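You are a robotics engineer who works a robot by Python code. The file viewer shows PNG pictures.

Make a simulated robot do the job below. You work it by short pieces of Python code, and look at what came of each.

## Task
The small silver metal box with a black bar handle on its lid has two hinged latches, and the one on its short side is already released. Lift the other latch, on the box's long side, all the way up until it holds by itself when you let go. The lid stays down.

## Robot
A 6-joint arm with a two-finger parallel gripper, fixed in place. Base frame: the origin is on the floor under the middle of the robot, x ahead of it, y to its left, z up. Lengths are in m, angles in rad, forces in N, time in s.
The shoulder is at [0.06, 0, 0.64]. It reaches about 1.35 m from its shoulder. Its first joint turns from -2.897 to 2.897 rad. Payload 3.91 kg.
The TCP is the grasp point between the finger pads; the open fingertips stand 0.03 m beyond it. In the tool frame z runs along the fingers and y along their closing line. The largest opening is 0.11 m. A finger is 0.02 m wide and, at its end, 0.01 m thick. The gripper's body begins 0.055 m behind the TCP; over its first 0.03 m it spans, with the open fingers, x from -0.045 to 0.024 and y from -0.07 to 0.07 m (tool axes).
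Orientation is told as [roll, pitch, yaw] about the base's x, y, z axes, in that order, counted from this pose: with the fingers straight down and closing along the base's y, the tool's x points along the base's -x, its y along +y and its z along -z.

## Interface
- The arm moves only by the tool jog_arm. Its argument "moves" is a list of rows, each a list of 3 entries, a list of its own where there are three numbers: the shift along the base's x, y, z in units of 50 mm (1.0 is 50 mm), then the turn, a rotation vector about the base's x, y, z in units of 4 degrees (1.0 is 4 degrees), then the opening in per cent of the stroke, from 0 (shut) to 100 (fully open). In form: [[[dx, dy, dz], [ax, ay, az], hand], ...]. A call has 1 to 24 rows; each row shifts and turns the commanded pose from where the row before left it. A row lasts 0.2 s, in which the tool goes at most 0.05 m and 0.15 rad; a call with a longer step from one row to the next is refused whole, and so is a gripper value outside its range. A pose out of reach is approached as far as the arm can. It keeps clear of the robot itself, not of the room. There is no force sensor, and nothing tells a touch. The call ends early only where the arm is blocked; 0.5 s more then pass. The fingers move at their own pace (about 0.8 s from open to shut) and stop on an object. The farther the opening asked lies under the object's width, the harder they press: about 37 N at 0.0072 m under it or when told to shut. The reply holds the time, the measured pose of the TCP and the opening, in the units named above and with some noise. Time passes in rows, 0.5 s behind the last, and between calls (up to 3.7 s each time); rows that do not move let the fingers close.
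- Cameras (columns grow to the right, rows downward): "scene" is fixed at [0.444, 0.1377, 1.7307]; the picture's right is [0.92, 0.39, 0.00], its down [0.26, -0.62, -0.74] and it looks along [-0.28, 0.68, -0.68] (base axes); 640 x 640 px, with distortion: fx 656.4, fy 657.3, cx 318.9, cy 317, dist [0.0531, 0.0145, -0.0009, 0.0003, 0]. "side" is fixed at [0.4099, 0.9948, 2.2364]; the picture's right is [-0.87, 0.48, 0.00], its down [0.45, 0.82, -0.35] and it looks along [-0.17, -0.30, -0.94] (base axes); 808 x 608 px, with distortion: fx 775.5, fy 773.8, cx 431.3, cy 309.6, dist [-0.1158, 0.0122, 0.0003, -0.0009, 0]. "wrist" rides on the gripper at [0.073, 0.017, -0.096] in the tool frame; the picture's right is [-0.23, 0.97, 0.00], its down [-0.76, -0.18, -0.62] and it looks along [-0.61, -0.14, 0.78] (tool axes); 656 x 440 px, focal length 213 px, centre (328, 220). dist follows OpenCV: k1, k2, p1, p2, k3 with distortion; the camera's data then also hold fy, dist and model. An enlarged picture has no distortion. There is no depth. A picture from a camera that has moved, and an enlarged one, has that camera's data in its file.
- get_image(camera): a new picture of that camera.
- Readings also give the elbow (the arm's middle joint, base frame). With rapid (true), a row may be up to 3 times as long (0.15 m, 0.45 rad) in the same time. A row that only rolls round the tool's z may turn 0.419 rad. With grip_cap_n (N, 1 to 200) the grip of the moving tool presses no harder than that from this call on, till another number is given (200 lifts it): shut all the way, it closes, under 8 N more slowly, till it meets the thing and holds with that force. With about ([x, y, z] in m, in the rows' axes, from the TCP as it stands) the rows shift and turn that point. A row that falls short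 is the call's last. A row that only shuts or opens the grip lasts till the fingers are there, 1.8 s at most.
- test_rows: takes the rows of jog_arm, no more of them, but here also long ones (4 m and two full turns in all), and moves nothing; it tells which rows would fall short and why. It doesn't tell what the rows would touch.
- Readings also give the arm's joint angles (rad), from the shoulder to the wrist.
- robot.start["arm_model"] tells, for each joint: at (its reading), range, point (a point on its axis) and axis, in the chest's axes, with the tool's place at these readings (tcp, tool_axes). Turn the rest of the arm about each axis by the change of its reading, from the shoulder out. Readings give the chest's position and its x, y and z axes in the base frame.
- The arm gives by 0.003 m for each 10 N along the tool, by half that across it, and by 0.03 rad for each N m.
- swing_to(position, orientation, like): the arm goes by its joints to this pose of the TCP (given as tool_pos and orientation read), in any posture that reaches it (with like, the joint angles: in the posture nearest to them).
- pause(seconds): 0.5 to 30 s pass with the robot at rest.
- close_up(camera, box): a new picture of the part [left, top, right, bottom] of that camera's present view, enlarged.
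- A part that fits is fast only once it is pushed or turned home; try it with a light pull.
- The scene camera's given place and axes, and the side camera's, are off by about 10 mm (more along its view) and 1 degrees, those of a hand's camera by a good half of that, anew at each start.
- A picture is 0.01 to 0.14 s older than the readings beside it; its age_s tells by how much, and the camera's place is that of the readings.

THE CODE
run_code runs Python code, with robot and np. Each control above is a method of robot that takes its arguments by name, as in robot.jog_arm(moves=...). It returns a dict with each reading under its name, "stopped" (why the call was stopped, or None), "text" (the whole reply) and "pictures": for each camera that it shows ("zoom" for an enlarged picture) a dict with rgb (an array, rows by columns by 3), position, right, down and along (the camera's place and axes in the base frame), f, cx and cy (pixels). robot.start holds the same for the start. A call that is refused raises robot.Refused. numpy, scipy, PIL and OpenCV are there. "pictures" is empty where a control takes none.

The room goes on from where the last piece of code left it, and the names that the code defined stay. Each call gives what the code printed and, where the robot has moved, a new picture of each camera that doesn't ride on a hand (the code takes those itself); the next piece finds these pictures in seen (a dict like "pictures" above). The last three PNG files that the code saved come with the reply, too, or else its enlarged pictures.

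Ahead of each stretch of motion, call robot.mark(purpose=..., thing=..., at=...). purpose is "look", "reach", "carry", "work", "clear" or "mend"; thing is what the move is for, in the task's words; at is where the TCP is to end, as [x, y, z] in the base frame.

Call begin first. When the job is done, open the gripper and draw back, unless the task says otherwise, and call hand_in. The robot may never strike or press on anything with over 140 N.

Request:
begin()

```text
The code runs in /workdir/runs/start0.
time_s: 0.0
tool_pos: [-0.0597, 0.59, 1.276]
orientation: [-0.003, -0.002, 0.0]
opening: 0.11
joint angles: [-1.775, 0.119, 0.0, 1.042, 0.0, 1.979, 1.773]
elbow: [0.038, 0.1137, 1.2246]
chest position: [0.0598, 0.0015, 0.6399]
chest axes: [[1.0, 0.0, -0.0005], [0.0, 1.0, -0.0024], [0.0005, 0.0024, 1.0]]
at 0 s; pictures: scene, side
```

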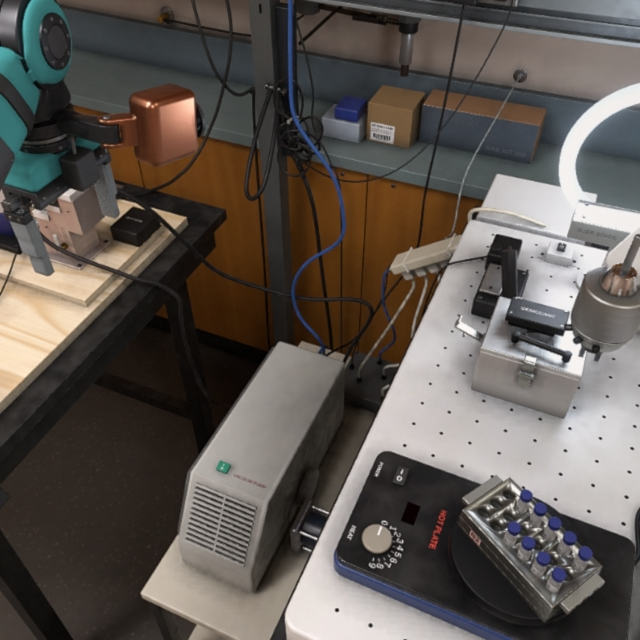

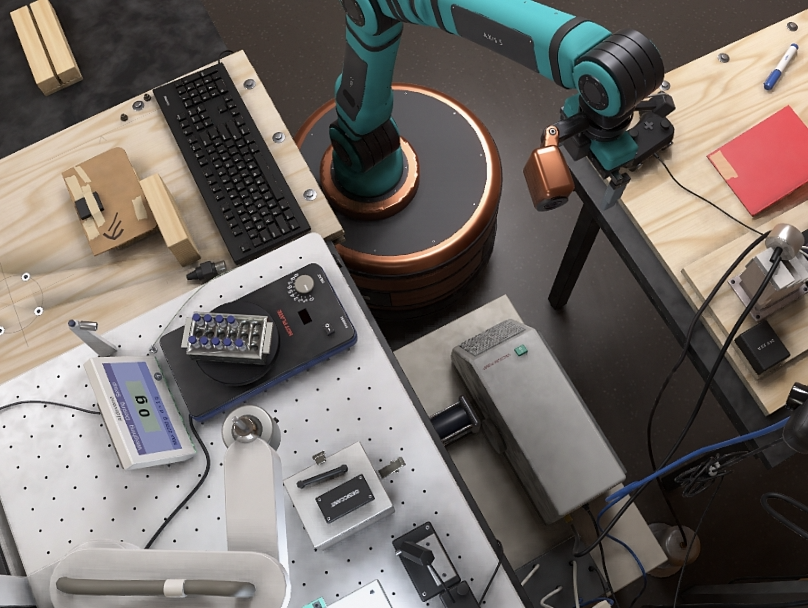

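```python
print(robot.start.keys())
print(robot.start['arm_model'])
for k,p in robot.start['pictures'].items(): print(k,{a:b for a,b in p.items() if a!='rgb'})
from PIL import Image
r1=robot.close_up(camera='scene',box=[440,270,610,440])
r2=robot.close_up(camera='side',box=[270,420,420,570])
for r in (r1,r2):
    print(r['text']); print({a:b for a,b in r['pictures']['zoom'].items() if a!='rgb'})
Image.fromarray(r1['pictures']['zoom']['rgb']).save('a.png')
Image.fromarray(r2['pictures']['zoom']['rgb']).save('b.png')
```

```text
dict_keys(['stopped', 'text', 'time_s', 'tool_pos', 'orientation', 'opening', 'joint angles', 'elbow', 'chest position', 'chest axes', 'pictures', 'arm_model'])
{'at': [-1.7743, 0.11868, 0.0, 1.04283, -0.00035, 1.97868, 1.77413], 'range': [[-2.86234, 2.86234], [-1.46608, 2.05949], [0.0, 0.0], [0.03491, 2.56563], [-2.86234, 2.86234], [-2.00713, 2.00713], [-3.00197, 3.00197]], 'point': [[-0.0002, -0.0012, -0.1494], [-0.0003, -0.0015, 0.0006], [-0.0046, 0.0187, 0.1772], [-0.024, 0.1108, 0.584], [-0.0528, 0.2498, 0.6964], [-0.1219, 0.5838, 0.8453], [-0.1218, 0.584, 0.7753]], 'axis': [[0.0005, 0.0024, -1.0], [-0.9794, -0.2021, -0.0009], [0.0, 0.0, 0.0], [-0.9794, -0.2021, -0.0009], [-0.1856, 0.8975, 0.4001], [-0.9794, -0.2019, -0.0013], [0.0005, 0.0039, -1.0]], 'slides': [False, False, False, False, False, False, False], 'tcp': [-0.1218, 0.5846, 0.6403], 'tool_axes': [[-1.0, 0.0, -0.0005], [0.0, 1.0, 0.0039], [0.0005, 0.0039, -1.0]]}
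scene {'position': array([0.444 , 0.1377, 1.7307]), 'right': array([0.9225, 0.3861, 0.    ]), 'down': array([ 0.2608, -0.6231, -0.7374]), 'along': array([-0.2847,  0.6802, -0.6754]), 'f': 656.4, 'cx': 318.9, 'cy': 317.0, 'fy': 657.3, 'dist': array([ 0.0531,  0.0145, -0.0009,  0.0003,  0.    ]), 'model': 'radial', 'age_s': 0.074}
wrist {'position': array([-0.1321,  0.6083,  1.3705]), 'right': array([ 0.2278,  0.9738, -0.0015]), 'down': array([ 0.7625, -0.1774,  0.6223]), 'along': array([ 0.6057, -0.1429, -0.7828]), 'f': 212.7, 'cx': 328.0, 'cy': 220.0, 'age_s': 0.035}
side {'position': array([0.4099, 0.9948, 2.2364]), 'right': array([-0.8745,  0.485 ,  0.    ]), 'down': array([ 0.4549,  0.8202, -0.3468]), 'along': array([-0.1682, -0.3032, -0.938 ]), 'f': 775.5, 'cx': 431.3, 'cy': 309.6, 'fy': 773.8, 'dist': array([-0.1158,  0.0122,  0.0003, -0.0009,  0.    ]), 'model': 'radial', 'age_s': 0.093}
3.78 times; it has an f, cx and cy of its own
{'position': array([0.444 , 0.1377, 1.7307]), 'right': array([0.9225, 0.3861, 0.    ]), 'down': array([ 0.2608, -0.6231, -0.7374]), 'along': array([-0.2847,  0.6802, -0.6754]), 'f': 2482.3, 'cx': -452.7, 'cy': 176.9, 'age_s': 0.074}
3.94 times; it has an f, cx and cy of its own
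{'position': array([0.4099, 0.9948, 2.2364]), 'right': array([-0.8745,  0.485 ,  0.    ]), 'down': array([ 0.4549,  0.8202, -0.3468]), 'along': array([-0.1682, -0.3032, -0.938 ]), 'f': 3052.5, 'cx': 749.1, 'cy': -436.7, 'age_s': 0.093}
at 0 s; pictures: a.png, b.png
```

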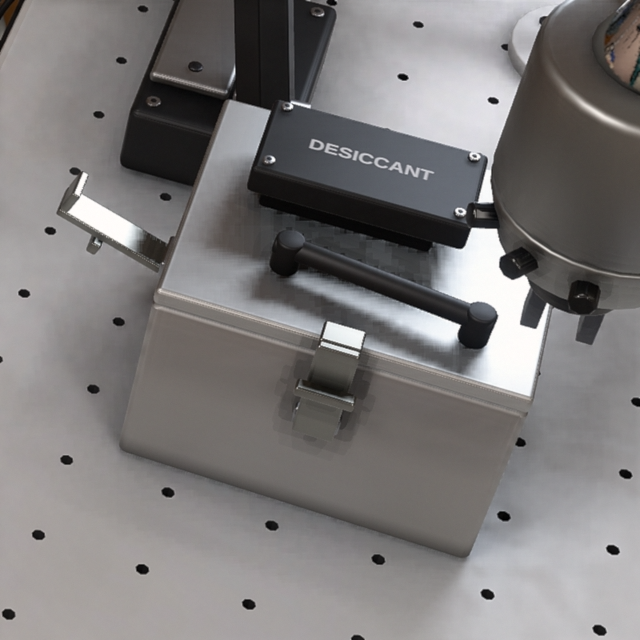

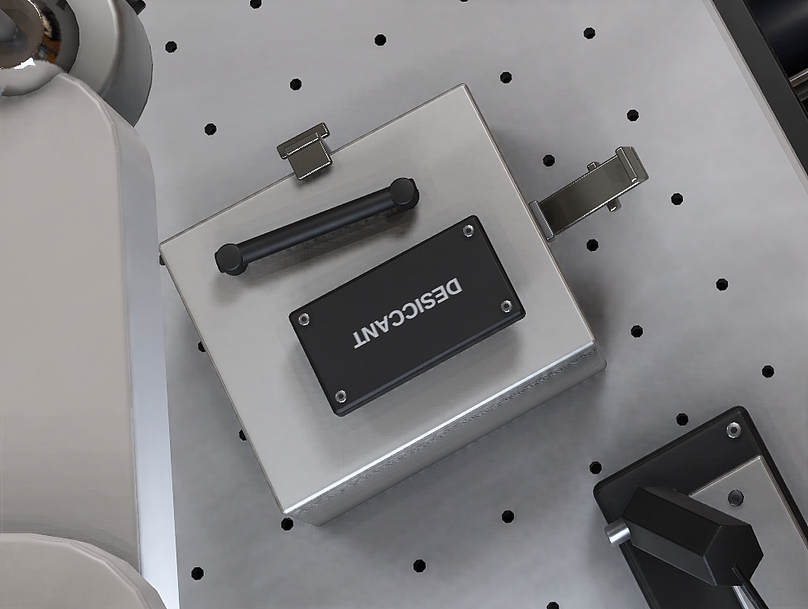

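```python
Z={}
def cu(name,cam,box,scale=1):
    r=robot.close_up(camera=cam,box=box); p=r['pictures']['zoom']; Z[name]=p
    im=Image.fromarray(p['rgb'])
    if scale!=1: im=im.resize((int(im.width*scale),int(im.height*scale)),Image.LANCZOS)
    im.save(name+'.png'); print(name,r['text'],p['f'],p['cx'],p['cy'],p['rgb'].shape)
Z['a']=r1['pictures']['zoom'];Z['b']=r2['pictures']['zoom']
cu('c','scene',[500,340,555,395])
cu('d','scene',[445,300,500,355])
cu('e','side',[300,435,420,500])
```

```text
c 11.71 times; it has an f, cx and cy of its own 7687.2 -2107.8 -268.5 (640, 640, 3)
d 11.68 times; it has an f, cx and cy of its own 7664.7 -1467.2 197.3 (640, 640, 3)
e 6.66 times; it has an f, cx and cy of its own 5168.4 883.4 -757.7 (609, 808, 3)
at 0 s; pictures: c.png, d.png, e.png
```

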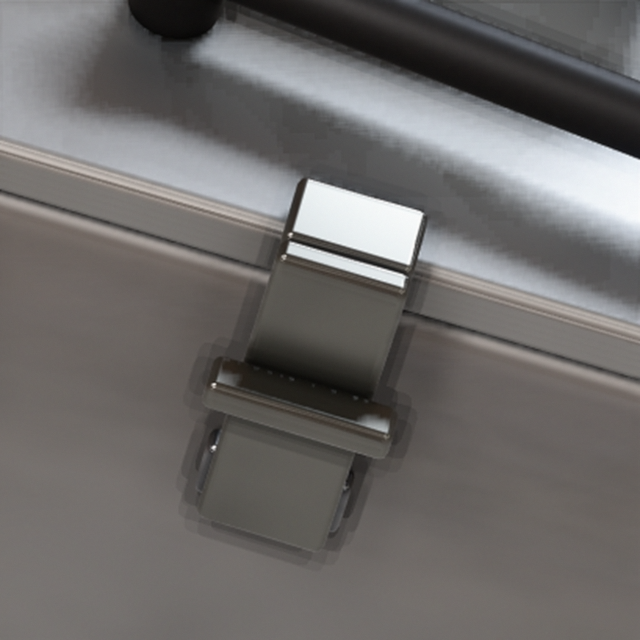

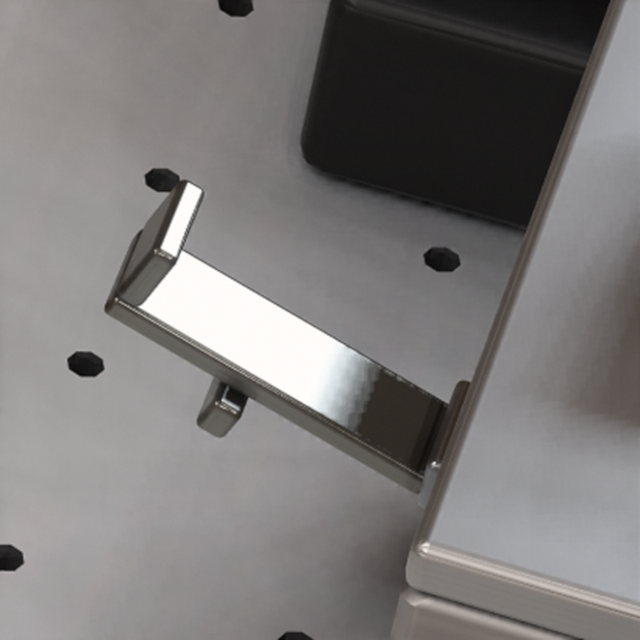

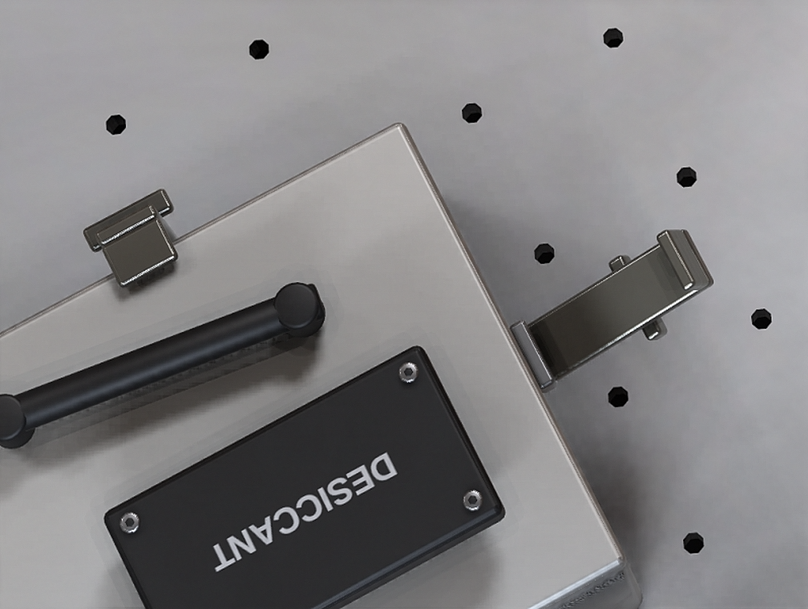

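```python
def ray(p,u,v):
    d=p['along']+p['right']*(u-p['cx'])/p['f']+p['down']*(v-p['cy'])/p.get('fy',p['f'])
    return np.array(p['position']),d/np.linalg.norm(d)
def tri(*obs):
    A=np.zeros((3,3));b=np.zeros(3);R=[]
    for n,u,v in obs:
        o,d=ray(Z[n],u,v);M=np.eye(3)-np.outer(d,d);A+=M;b+=M@o;R.append((o,M))
    x=np.linalg.solve(A,b)
    return x,[round(float(np.linalg.norm(M@(x-o)))*1000,1) for o,M in R]
def proj(p,X):
    v=np.array(X)-p['position'];z=v@p['along']
    return np.array([p['cx']+p['f']*(v@p['right'])/z,p['cy']+p.get('fy',p['f'])*(v@p['down'])/z])
def onz(n,u,v,z):
    o,d=ray(Z[n],u,v);return o+d*(z-o[2])/d[2]
np.set_printoptions(precision=4,suppress=True)
pts={'lid FL':(('a',158,291),('b',465,85)),
'lid FR':(('a',530,400),('b',161,245)),
'lid BL':(('a',227,100),('b',594,341)),
'postL':(('a',290,239),('b',403,191)),
'postR':(('a',482,313),('b',230,257)),
'scr1':(('a',270,160),('b',468,231)),
'scr2':(('a',288,106),('b',506,306)),
'scr3':(('a',475,157),('b',341,396)),
'scr4':(('a',460,212),('b',304,319)),
'hook inL':(('c',305,179),('e',177,256)),
'hook inR':(('c',427,212),('e',122,286)),
'plate topL':(('c',285,258),('e',157,209)),
'plate topR':(('c',405,291),('e',100,238)),
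'bar L':(('c',213,386),('e',164,191)),
'bar R':(('c',387,437),('e',85,232)),
'open hook tipF':(('d',183,183),('e',692,286)),
'open hook tipN':(('d',158,253),('e',662,234)),
'open plate endN':(('d',108,305),('e',685,230)),
'open hingeN':(('d',428,478),('e',519,325)),
'open hingeF':(('d',462,385),('e',548,386)),
'open barN':(('d',222,403),('e',617,259)),
}
for k,o in pts.items(): print(k,*tri(*o))
```

```text
lid FL [0.4027 0.765  1.1347] [2.8, 2.8]
lid FR [0.5241 0.7628 1.1338] [3.5, 3.5]
lid BL [0.4045 0.8678 1.139 ] [3.0, 3.0]
postL [0.4392 0.7908 1.1497] [3.0, 3.0]
postR [0.5031 0.7814 1.1482] [3.5, 3.5]
scr1 [0.4256 0.816  1.1599] [3.1, 3.1]
scr2 [0.426  0.8453 1.1613] [3.3, 3.3]
scr3 [0.4896 0.8443 1.1601] [3.8, 3.8]
scr4 [0.489  0.815  1.1594] [3.4, 3.4]
hook inL [0.4573 0.7673 1.1394] [3.2, 3.2]
hook inR [0.4702 0.7673 1.1395] [3.1, 3.1]
plate topL [0.457  0.7561 1.1381] [3.5, 3.5]
plate topR [0.4699 0.7558 1.1384] [3.2, 3.2]
bar L [0.4541 0.75   1.1228] [3.1, 3.1]
bar R [0.4727 0.7497 1.1228] [2.9, 2.9]
open hook tipF [0.3639 0.8236 1.1259] [2.4, 2.4]
open hook tipN [0.3642 0.8108 1.1258] [2.3, 2.3]
open plate endN [0.3593 0.8108 1.1159] [2.7, 2.7]
open hingeN [0.3997 0.8094 1.104 ] [2.4, 2.4]
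open hingeF [0.4002 0.8243 1.1059] [2.3, 2.3]
open barN [0.3748 0.8079 1.1083] [2.6, 2.6]
at 0 s; pictures: none, as the robot has not moved
```

```python
cu('g1','scene',[0,40,240,280])
cu('g2','side',[500,20,720,230])
r=robot.get_image(camera='wrist'); Image.fromarray(r['pictures']['wrist']['rgb']).resize((1312,880),Image.LANCZOS).save('w.png')
```

```text
g1 2.70 times; it has an f, cx and cy of its own 1771.8 850.2 738.1 (640, 640, 3)
g2 2.76 times; it has an f, cx and cy of its own 2140.3 -104.1 829.7 (609, 808, 3)
at 0 s; pictures: g1.png, g2.png, w.png
```

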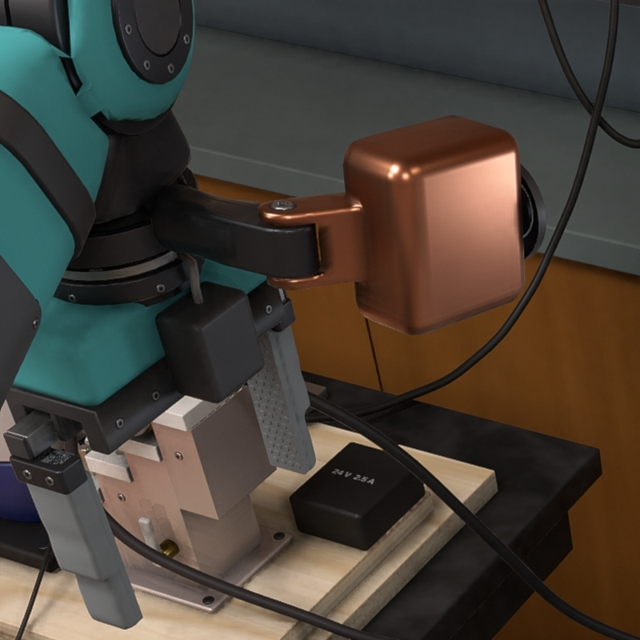

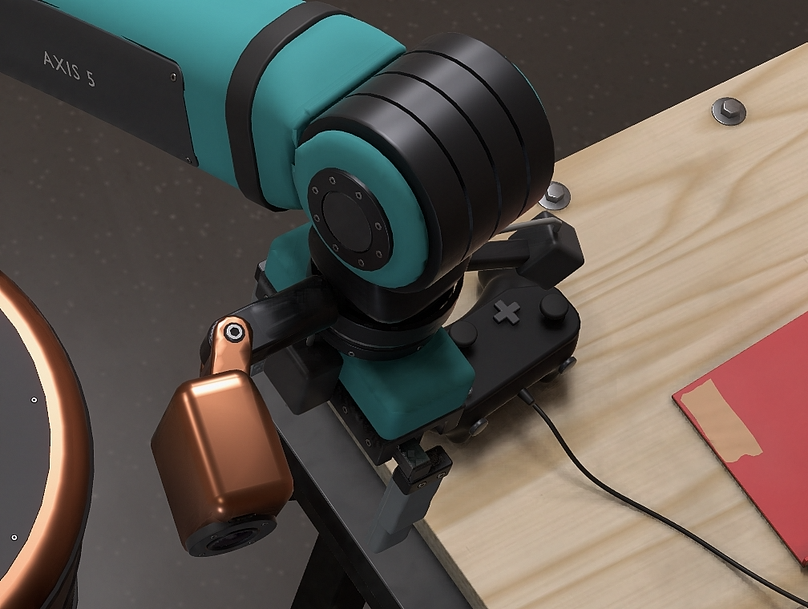

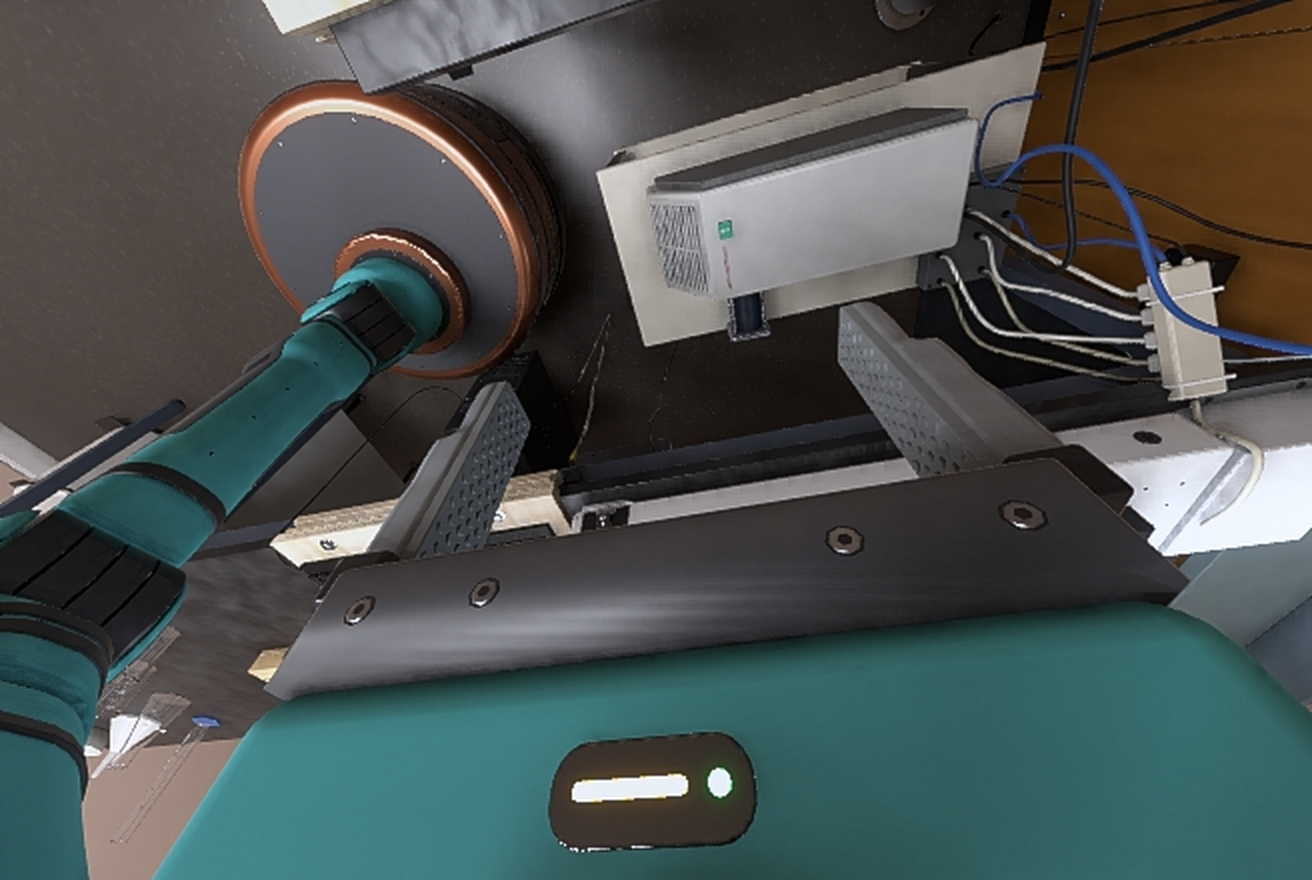

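```python
cu('o1','scene',[440,180,640,380])
cu('o2','side',[150,280,450,600])
cu('o3','scene',[400,400,640,640])
```

```text
o1 3.22 times; it has an f, cx and cy of its own 2111.4 -383.4 437.8 (640, 640, 3)
o2 1.84 times; it has an f, cx and cy of its own 1428.8 653.7 55.5 (609, 808, 3)
o3 2.70 times; it has an f, cx and cy of its own 1775.4 -216.4 -221.5 (640, 640, 3)
at 0 s; pictures: o1.png, o2.png, o3.png
```

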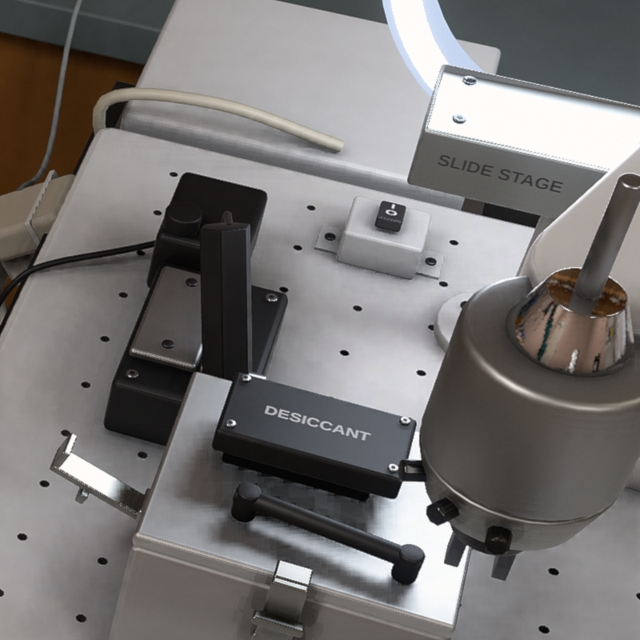

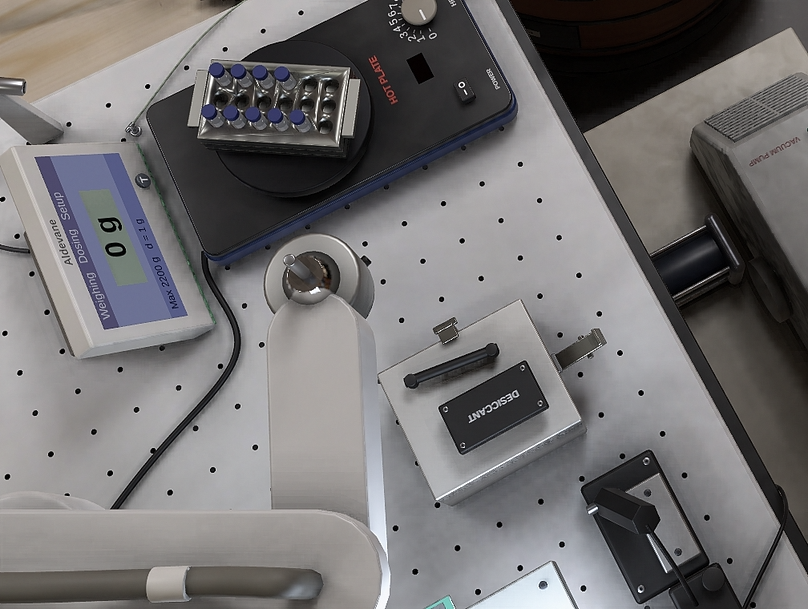

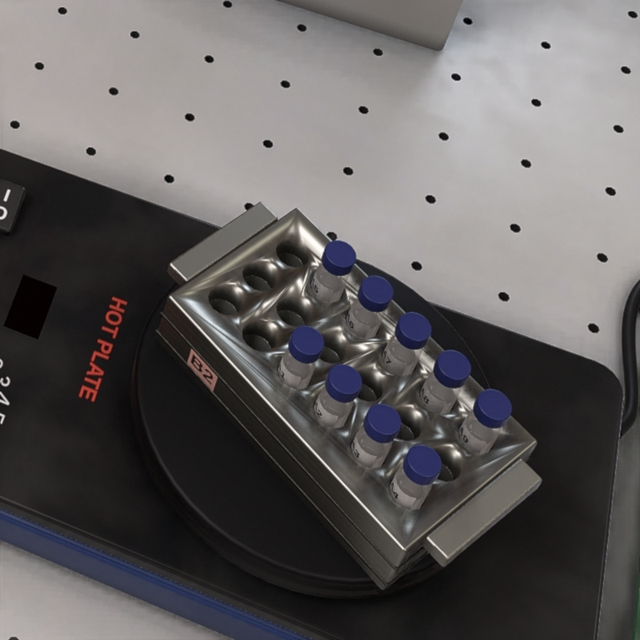

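```python
pts={'rod tip':(('o1',629,181),('o2',290,261)),
'rod base':(('o1',588,290),('o2',305,274)),
'vial a':(('o3',338,254),('o2',297,118)),
'vial e':(('o3',492,404),('o2',210,112)),
'vial f':(('o3',305,339),('o2',282,73)),
'vial i':(('o3',422,462),('o2',216,70)),
'rack c1':(('o3',297,210),('o2',347,151)),
'rack c2':(('o3',168,298),('o2',349,66)),
'rack c3':(('o3',537,443),('o2',199,140)),
'hp BR':(('o3',622,378),('o2',209,254)),
'copper pin':(('g1',282,206),('g2',234,331)),
'finger +y tip':(('g1',303,472),('g2',378,550)),
'box bottom BL?':(('a',227,100),('b',594,341)),
'solder top':(('o1',226,228),('o2',645,515)),
}
for k,o in pts.items(): print(k,*tri(*o))
# table height from box bottom corners
for z in (1.05,1.055,1.06,1.065,1.07):
    print(z,onz('a',121,448,z),onz('a',468,558,z),onz('b',606,369,z),onz('b',318,526,z))
for z in (1.33,1.36,1.39,1.42,1.45):
    print(z,'copper',[onz('g2',u,v,z)[:2] for u,v in [(152,440),(190,555),(278,525),(292,490),(180,385),(245,373)]])
for z in (1.2,1.25,1.3):
    print(z,'head',[onz('o2',u,v,z)[:2] for u,v in [(266,280),(315,235),(375,290),(370,260)]])
```

```text
rod tip [0.5189 0.7226 1.3663] [3.4, 3.4]
rod base [0.5191 0.7224 1.3258] [3.7, 3.7]
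vial a [0.4907 0.5547 1.1564] [1.5, 1.5]
vial e [0.5498 0.5159 1.1552] [2.0, 2.0]
vial f [0.4857 0.5145 1.1573] [1.5, 1.5]
vial i [0.5311 0.4853 1.1549] [1.4, 1.4]
rack c1 [0.4717 0.5885 1.1288] [4.3, 4.3]
rack c2 [0.4367 0.526  1.1356] [1.5, 1.5]
rack c3 [0.5704 0.5227 1.1309] [2.4, 2.4]
hp BR [0.6088 0.5958 1.0811] [3.0, 3.0]
copper pin [0.0278 0.608  1.4434] [0.6, 0.6]
finger +y tip [-0.0495  0.6692  1.2721] [0.7, 0.7]
box bottom BL? [0.4045 0.8678 1.139 ] [3.0, 3.0]
solder top [0.3973 0.9514 1.1567] [4.4, 4.4]
1.05 [0.4053 0.7693 1.05  ] [0.5282 0.7659 1.05  ] [0.4017 0.8687 1.05  ] [0.5218 0.8668 1.05  ]
1.055 [0.4056 0.7646 1.055 ] [0.5275 0.7612 1.055 ] [0.4017 0.8692 1.055 ] [0.5213 0.8673 1.055 ]
1.06 [0.4058 0.76   1.06  ] [0.5269 0.7566 1.06  ] [0.4017 0.8697 1.06  ] [0.5208 0.8679 1.06  ]
1.065 [0.4061 0.7554 1.065 ] [0.5263 0.752  1.065 ] [0.4018 0.8703 1.065 ] [0.5204 0.8684 1.065 ]
1.07 [0.4064 0.7507 1.07  ] [0.5257 0.7474 1.07  ] [0.4018 0.8708 1.07  ] [0.5199 0.8689 1.07  ]
1.33 copper [array([0.0414, 0.5861]), array([0.0581, 0.648 ]), array([0.013 , 0.6548]), array([-0.003 ,  0.6421]), array([0.0134, 0.5664]), array([-0.018 ,  0.5761])]
1.36 copper [array([0.0536, 0.5996]), array([0.0698, 0.6595]), array([0.0262, 0.666 ]), array([0.0106, 0.6537]), array([0.0265, 0.5806]), array([-0.0039,  0.59  ])]
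1.39 copper [array([0.0658, 0.6131]), array([0.0814, 0.671 ]), array([0.0393, 0.6773]), array([0.0243, 0.6654]), array([0.0397, 0.5948]), array([0.0103, 0.6038])]
1.42 copper [array([0.078 , 0.6267]), array([0.0931, 0.6825]), array([0.0524, 0.6885]), array([0.038 , 0.6771]), array([0.0528, 0.609 ]), array([0.0245, 0.6177])]
1.45 copper [array([0.0902, 0.6402]), array([0.1047, 0.6939]), array([0.0656, 0.6998]), array([0.0516, 0.6888]), array([0.0659, 0.6232]), array([0.0386, 0.6315])]
1.2 head [array([0.5567, 0.6753]), array([0.5115, 0.6621]), array([0.4902, 0.7206]), array([0.4839, 0.6988])]
1.25 head [array([0.5496, 0.6907]), array([0.5066, 0.6781]), array([0.4863, 0.7339]), array([0.4804, 0.713 ])]
1.3 head [array([0.5425, 0.7062]), array([0.5017, 0.6942]), array([0.4824, 0.7471]), array([0.4768, 0.7273])]
at 0 s; pictures: none, as the robot has not moved
```

```python
from PIL import ImageDraw
cu('h1','scene',[550,250,640,375])
cu('h2','side',[200,385,310,480])
def overlay(n,polys,out,scale=1.5):
    im=Image.fromarray(Z[n]['rgb']); im=im.resize((int(im.width*scale),int(im.height*scale)),Image.LANCZOS); d=ImageDraw.Draw(im)
    for P,c in polys:
        q=[tuple(proj(Z[n],X)*scale) for X in P]
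        if len(q)==1: d.ellipse([q[0][0]-3,q[0][1]-3,q[0][0]+3,q[0][1]+3],outline=c)
        else: d.line(q,fill=c,width=1)
    im.save(out)
def circ(c,r,z): return [[c[0]+r*np.cos(t),c[1]+r*np.sin(t),z] for t in np.linspace(0,2*np.pi,40)]
pl=[(circ((0.519,0.7225),0.032,z),c) for z,c in [(1.31,'red'),(1.28,'yellow'),(1.25,'lime'),(1.22,'cyan')]]
pl+=[([[0.519,0.7225,z]],'magenta') for z in np.arange(1.16,1.37,0.02)]
overlay('h1',pl,'v1.png'); overlay('h2',pl,'v2.png')
```

```text
h1 5.16 times; it has an f, cx and cy of its own 3388.9 -1014.9 342.5 (640, 640, 3)
h2 6.24 times; it has an f, cx and cy of its own 4841.8 1516.8 -473.5 (609, 808, 3)
at 0 s; pictures: h2.png, v1.png, v2.png
```

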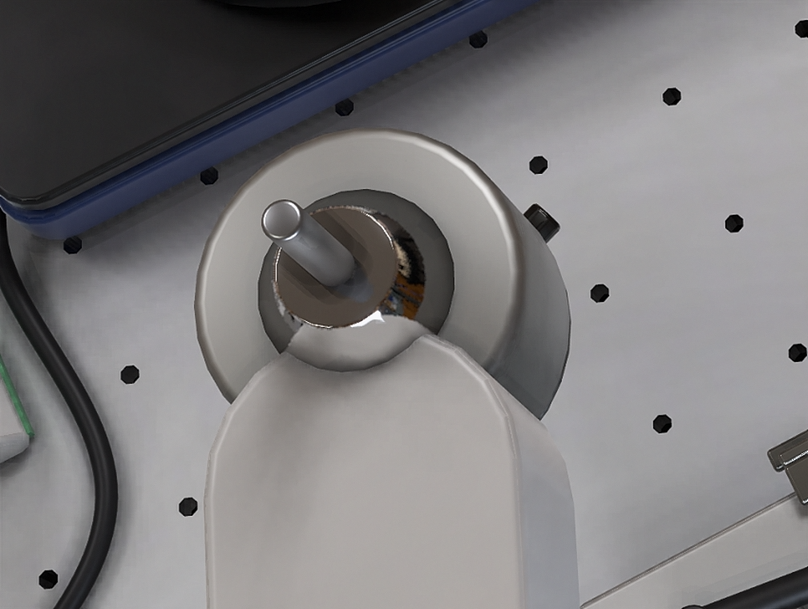

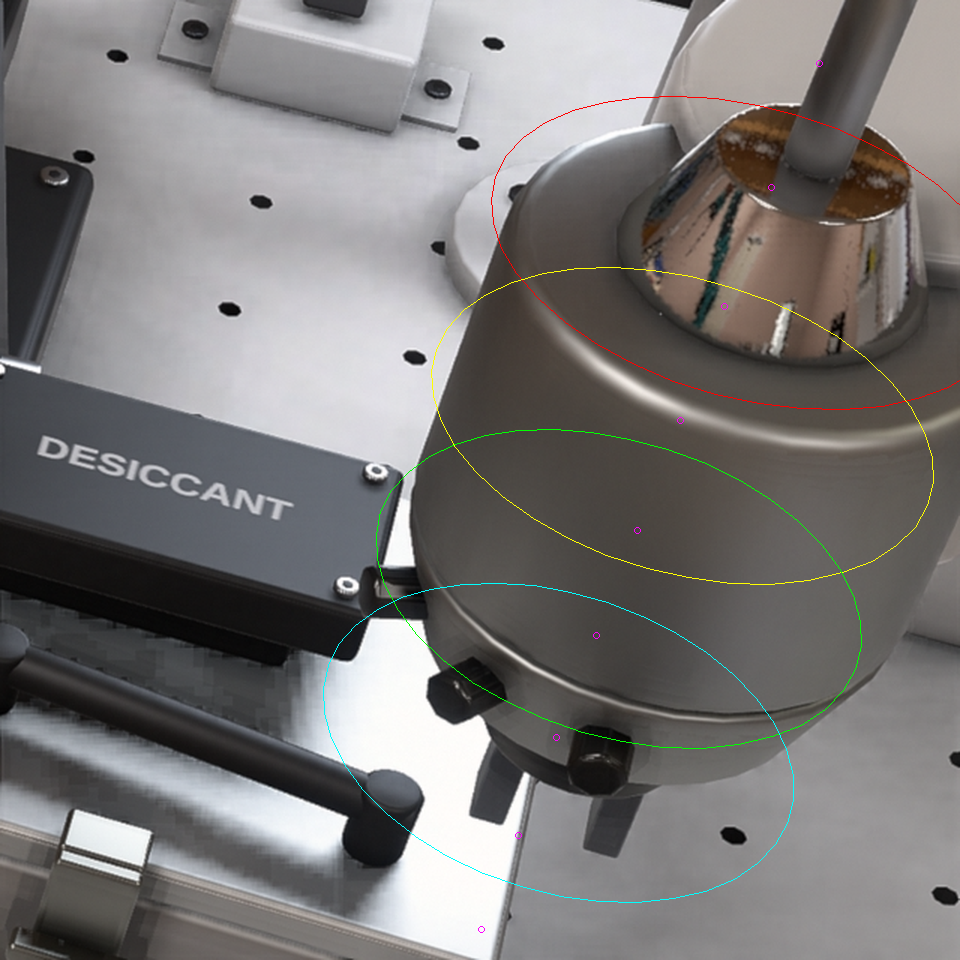

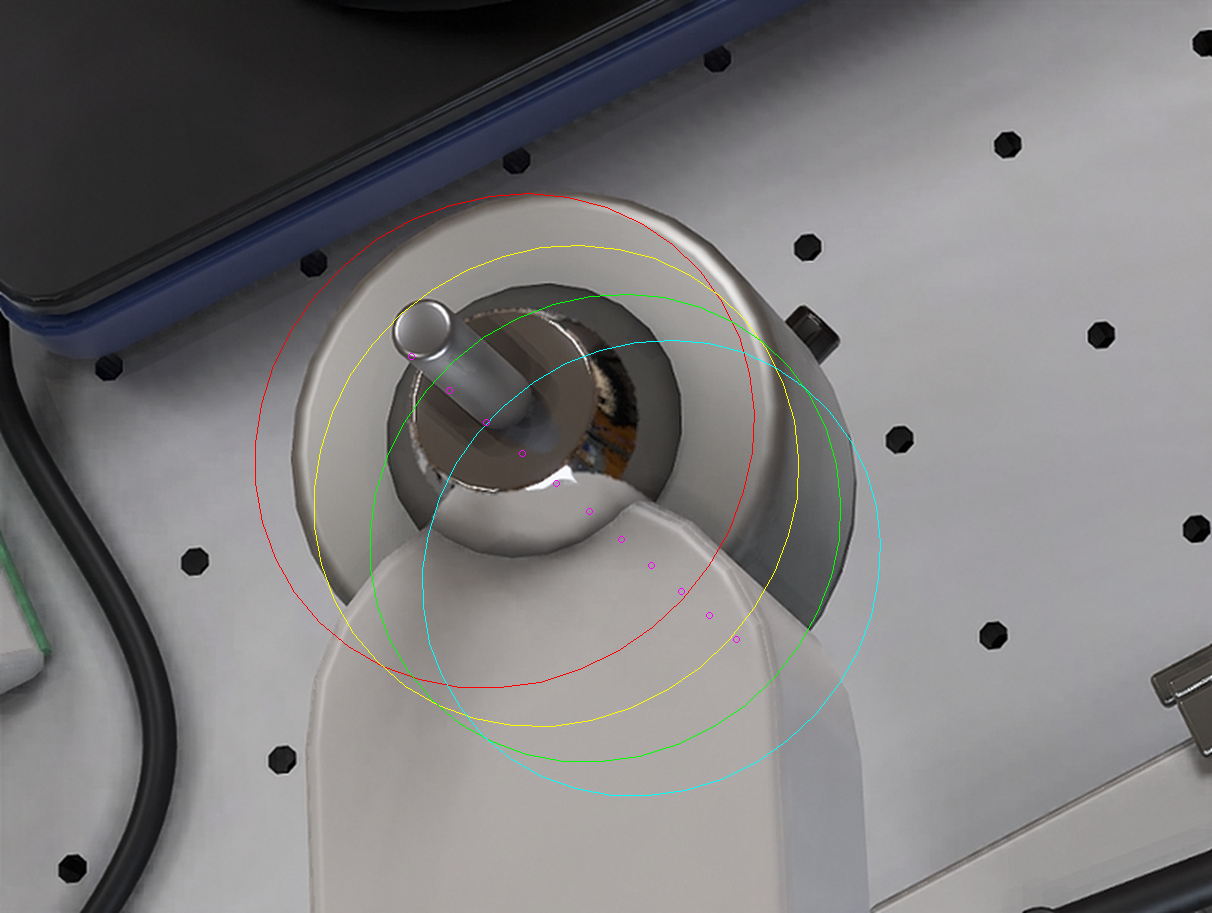

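```python
cu('f1','wrist',[395,130,505,240])
cu('f2','wrist',[190,175,290,275])
cu('f3','scene',[10,170,130,290])
```

```text
f1 4.00 times; it has an f, cx and cy of its own 850.9 -160.0 360.0 (440, 656, 3)
f2 4.40 times; it has an f, cx and cy of its own 936.0 715.2 198.0 (440, 656, 3)
f3 5.37 times; it has an f, cx and cy of its own 3525.7 1643.3 782.4 (640, 640, 3)
at 0 s; pictures: f1.png, f2.png, f3.png
```

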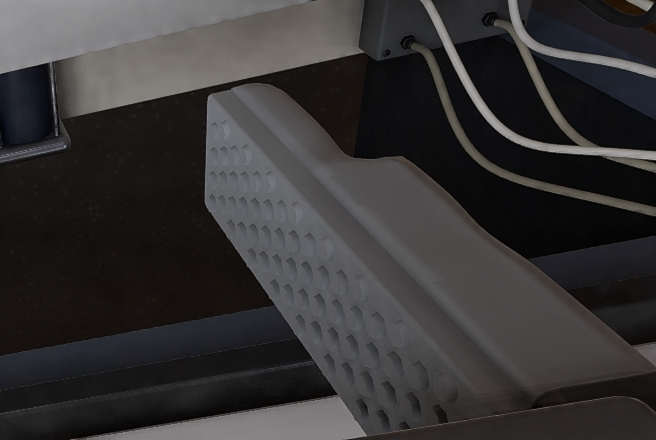

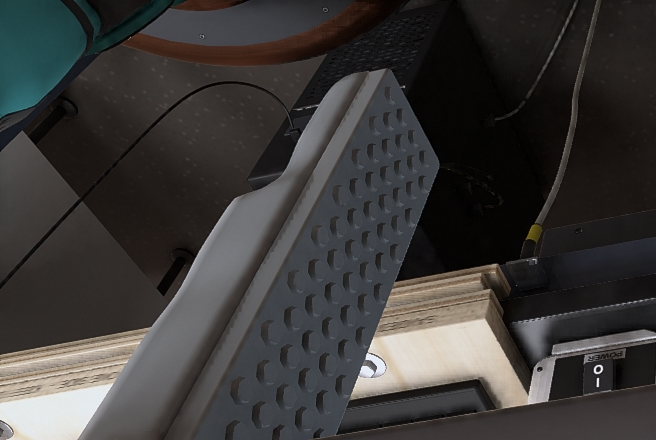

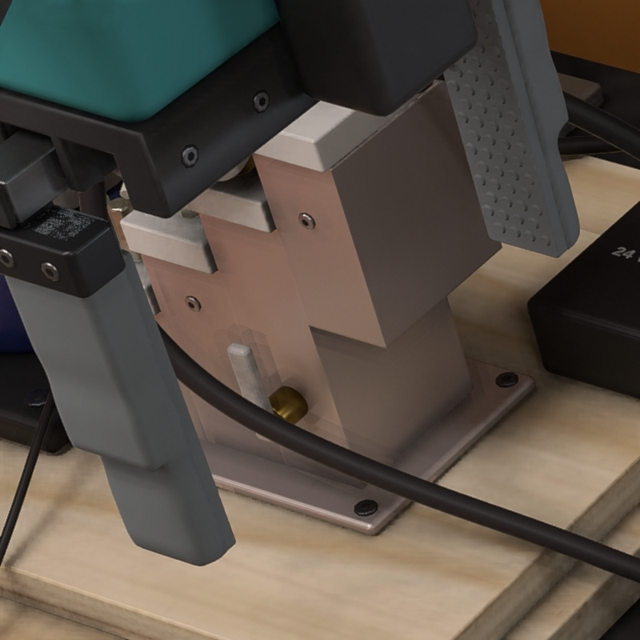

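```python
from scipy.spatial.transform import Rotation as Rot
R0=np.diag([-1.,1,-1])
def Rtool(o): return Rot.from_euler('xyz',o).as_matrix()@R0
s=robot.start; Rt=Rtool(s['orientation']); P=np.array(s['tool_pos'])
def finger_polys(P,R,w):
    out=[]
    for sg in (1,-1):
        for y,c in ((w/2,'red'),(w/2+0.01,'yellow')):
            out.append(([P+R@np.array([x,sg*y,z]) for x,z in [(0.01,-0.02),(0.01,0.03),(-0.01,0.03),(-0.01,-0.02)]],c))
    return out
pl=finger_polys(P,Rt,0.11)
cu('f4','side',[585,160,645,220]); cu('f5','wrist',[190,120,520,330])
overlay('f5',pl,'v1.png',2); overlay('f3',pl,'v2.png'); overlay('f4',pl,'v3.png',1)
print(Z['f5']['position'],Rt.T@(Z['f5']['position']-P))
```

```text
f4 9.86 times; it has an f, cx and cy of its own 7649.5 -1428.7 1500.4 (609, 808, 3)
f5 1.99 times; it has an f, cx and cy of its own 422.9 274.3 210.1 (440, 656, 3)
[-0.1321  0.6083  1.3705] [ 0.0722  0.018  -0.0947]
at 0 s; pictures: v1.png, v2.png, v3.png
```

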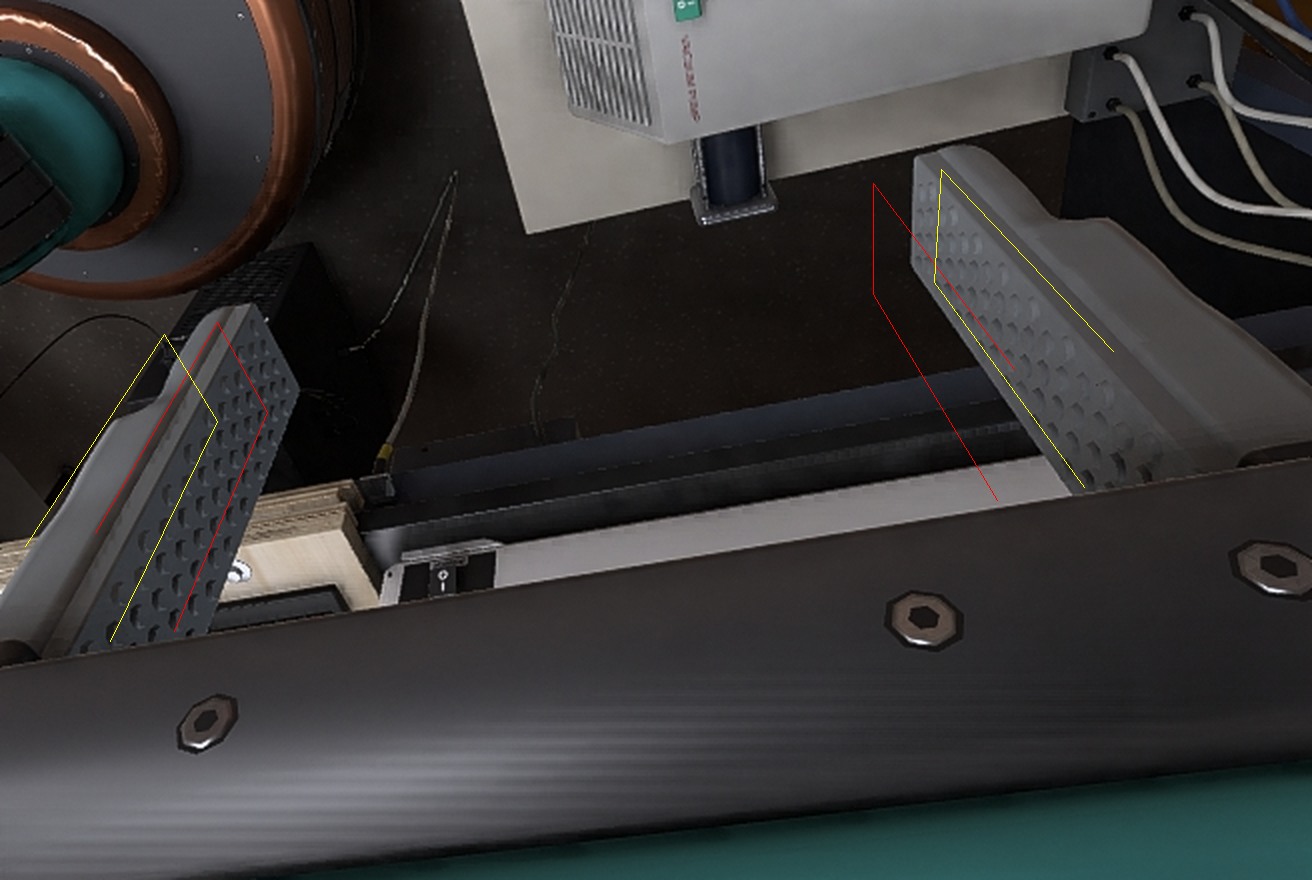

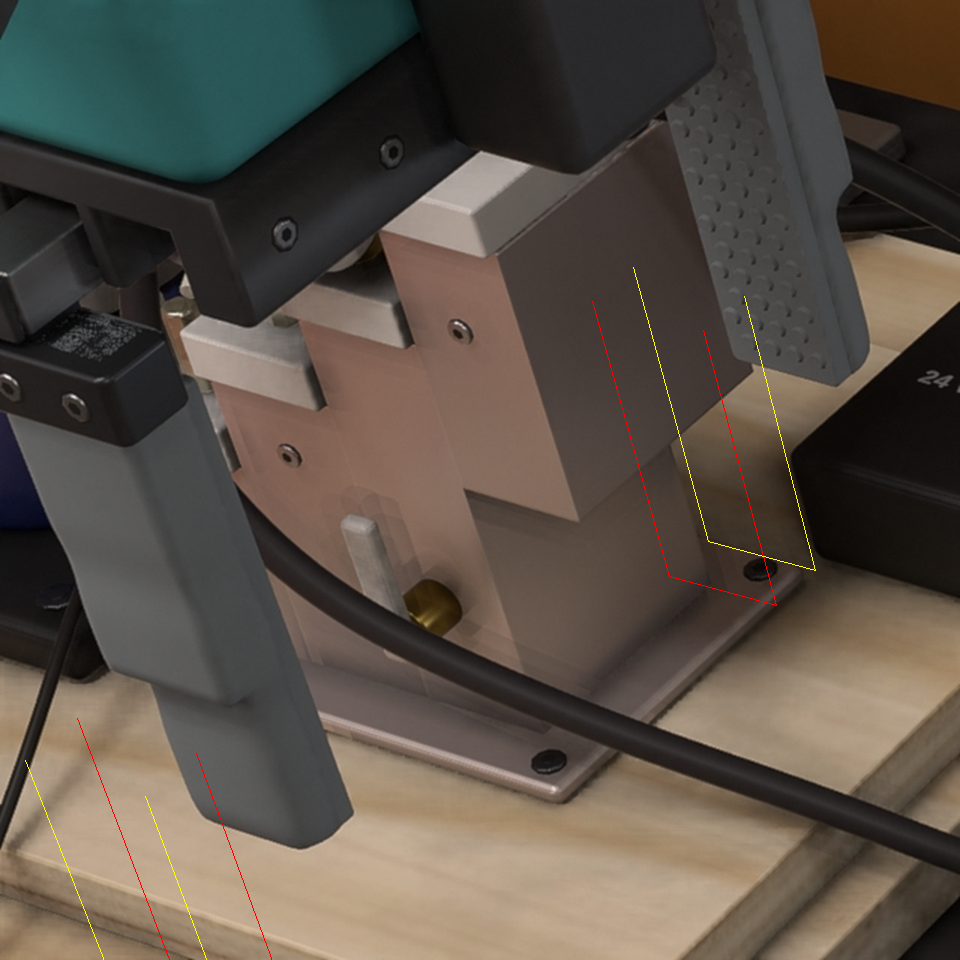

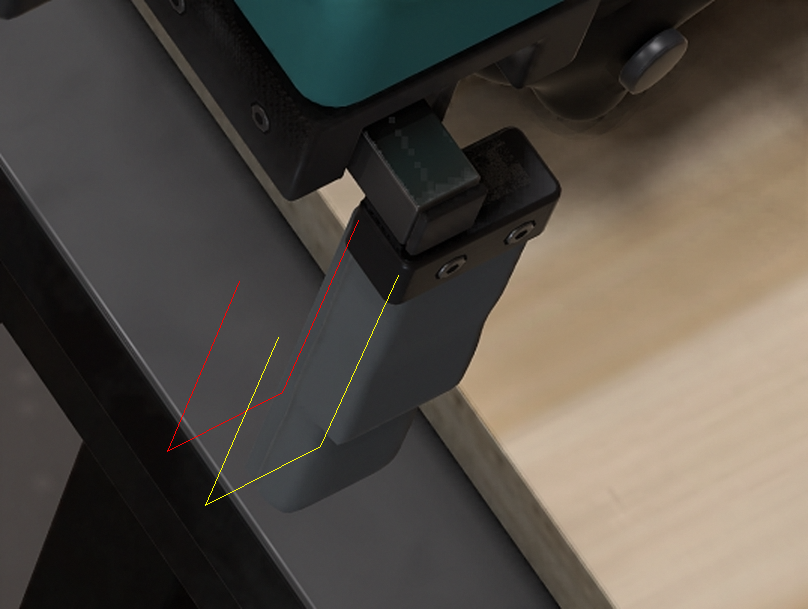

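```python
import cv2
from scipy import ndimage as ndi
def holes(n,amin,amax,thr=60):
    g=cv2.cvtColor(Z[n]['rgb'],cv2.COLOR_RGB2GRAY).astype(float)
    m=g<thr; L,k=ndi.label(m); out=[]
    for i,sl in enumerate(ndi.find_objects(L)):
        mm=(L[sl]==i+1); a=mm.sum(); h,w=mm.shape
        if amin<=a<=amax and a/(h*w)>0.6 and 0.55<h/w<1.5:
            y0,x0=sl[0].start,sl[1].start
            if y0<5 or x0<5 or sl[0].stop>g.shape[0]-5 or sl[1].stop>g.shape[1]-5: continue
            ring=g[y0-4:sl[0].stop+4,x0-4:sl[1].stop+4]; rb=np.r_[ring[0],ring[-1],ring[:,0],ring[:,-1]]
            if rb.min()>95:
                cy,cx=ndi.center_of_mass(mm); out.append((x0+cx,y0+cy))
    return np.array(out)
cu('s1','scene',[370,220,640,490]); cu('s2','side',[130,340,500,608]);
H1=holes('s1',15,120);H2=holes('s2',10,100)
W1=np.array([onz('s1',u,v,1.055) for u,v in H1]);W2=np.array([onz('s2',u,v,1.055) for u,v in H2])
import matplotlib; matplotlib.use('Agg'); import matplotlib.pyplot as plt
plt.figure(figsize=(10,10)); plt.plot(W1[:,0],W1[:,1],'r+');plt.plot(W2[:,0],W2[:,1],'bx');plt.axis('equal');plt.grid();plt.savefig('v1.png',dpi=90)
print(len(H1),len(H2))
```

```text
s1 2.38 times; it has an f, cx and cy of its own 1562.2 -117.5 230.1 (640, 640, 3)
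s2 2.11 times; it has an f, cx and cy of its own 1640.0 659.7 -55.3 (609, 808, 3)
Traceback (most recent call last):
  File "code10", line 18, in <module>
    import matplotlib; matplotlib.use('Agg'); import matplotlib.pyplot as plt
    ^^^^^^^^^^^^^^^^^
ModuleNotFoundError: No module named 'matplotlib'
at 0 s; pictures: s1.png, s2.png
```

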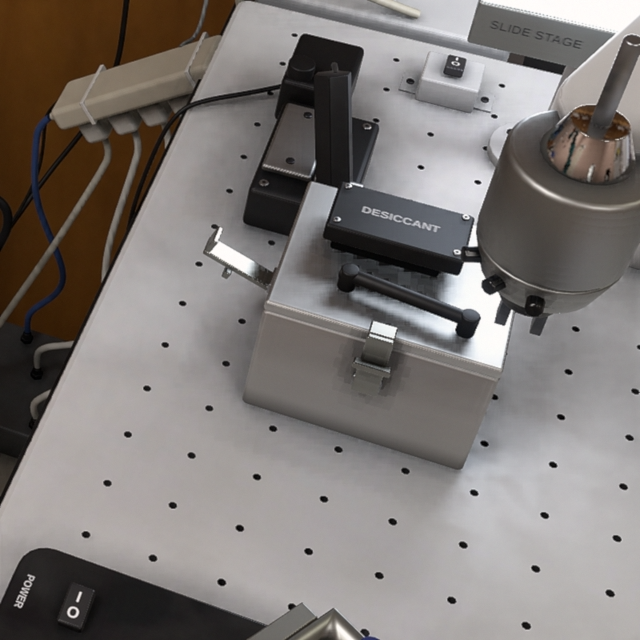

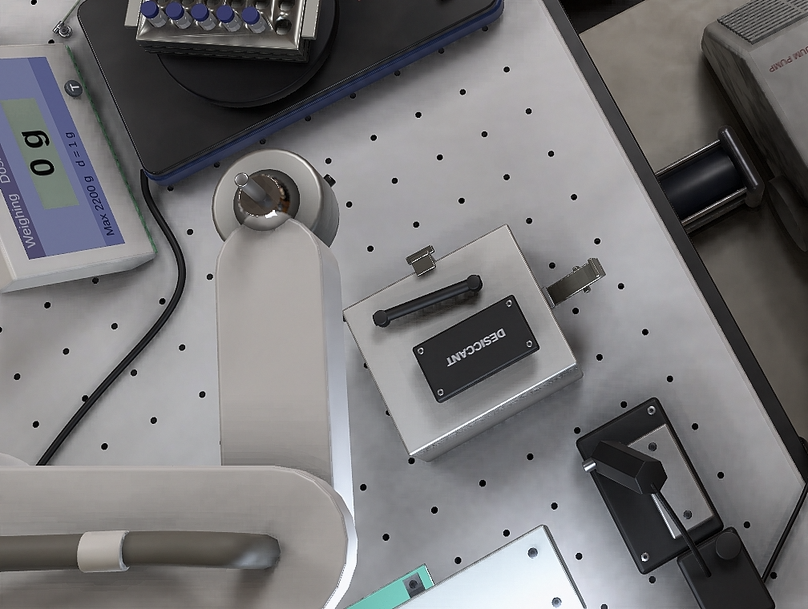

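```python
im=Image.new('RGB',(1000,1000),'white');d=ImageDraw.Draw(im)
f=lambda p:((p[0]-0.3)*1800,(1.12-p[1])*1800)
for p in W1: x,y=f(p); d.ellipse([x-3,y-3,x+3,y+3],fill='red')
for p in W2: x,y=f(p); d.ellipse([x-3,y-3,x+3,y+3],fill='blue')
im.save('v1.png'); print(len(W1),len(W2)); print(W1[np.argsort(W1[:,1])][:12])
cu('p1','scene',[150,330,370,600]); cu('p2','side',[380,280,660,560])
```

```text
40 46
[[0.4231 0.6385 1.055 ]
 [0.3865 0.6393 1.055 ]
 [0.3499 0.6403 1.055 ]
 [0.5703 0.6719 1.055 ]
 [0.5337 0.6731 1.055 ]
 [0.4972 0.6739 1.055 ]
 [0.4605 0.6749 1.055 ]
 [0.4238 0.6757 1.055 ]
 [0.3871 0.6767 1.055 ]
 [0.3506 0.6775 1.055 ]
 [0.6077 0.7086 1.055 ]
 [0.5712 0.7094 1.055 ]]
p1 2.40 times; it has an f, cx and cy of its own 1573.4 460.5 -31.2 (640, 640, 3)
p2 2.12 times; it has an f, cx and cy of its own 1646.9 210.2 63.7 (609, 808, 3)
at 0 s; pictures: v1.png, p1.png, p2.png
```

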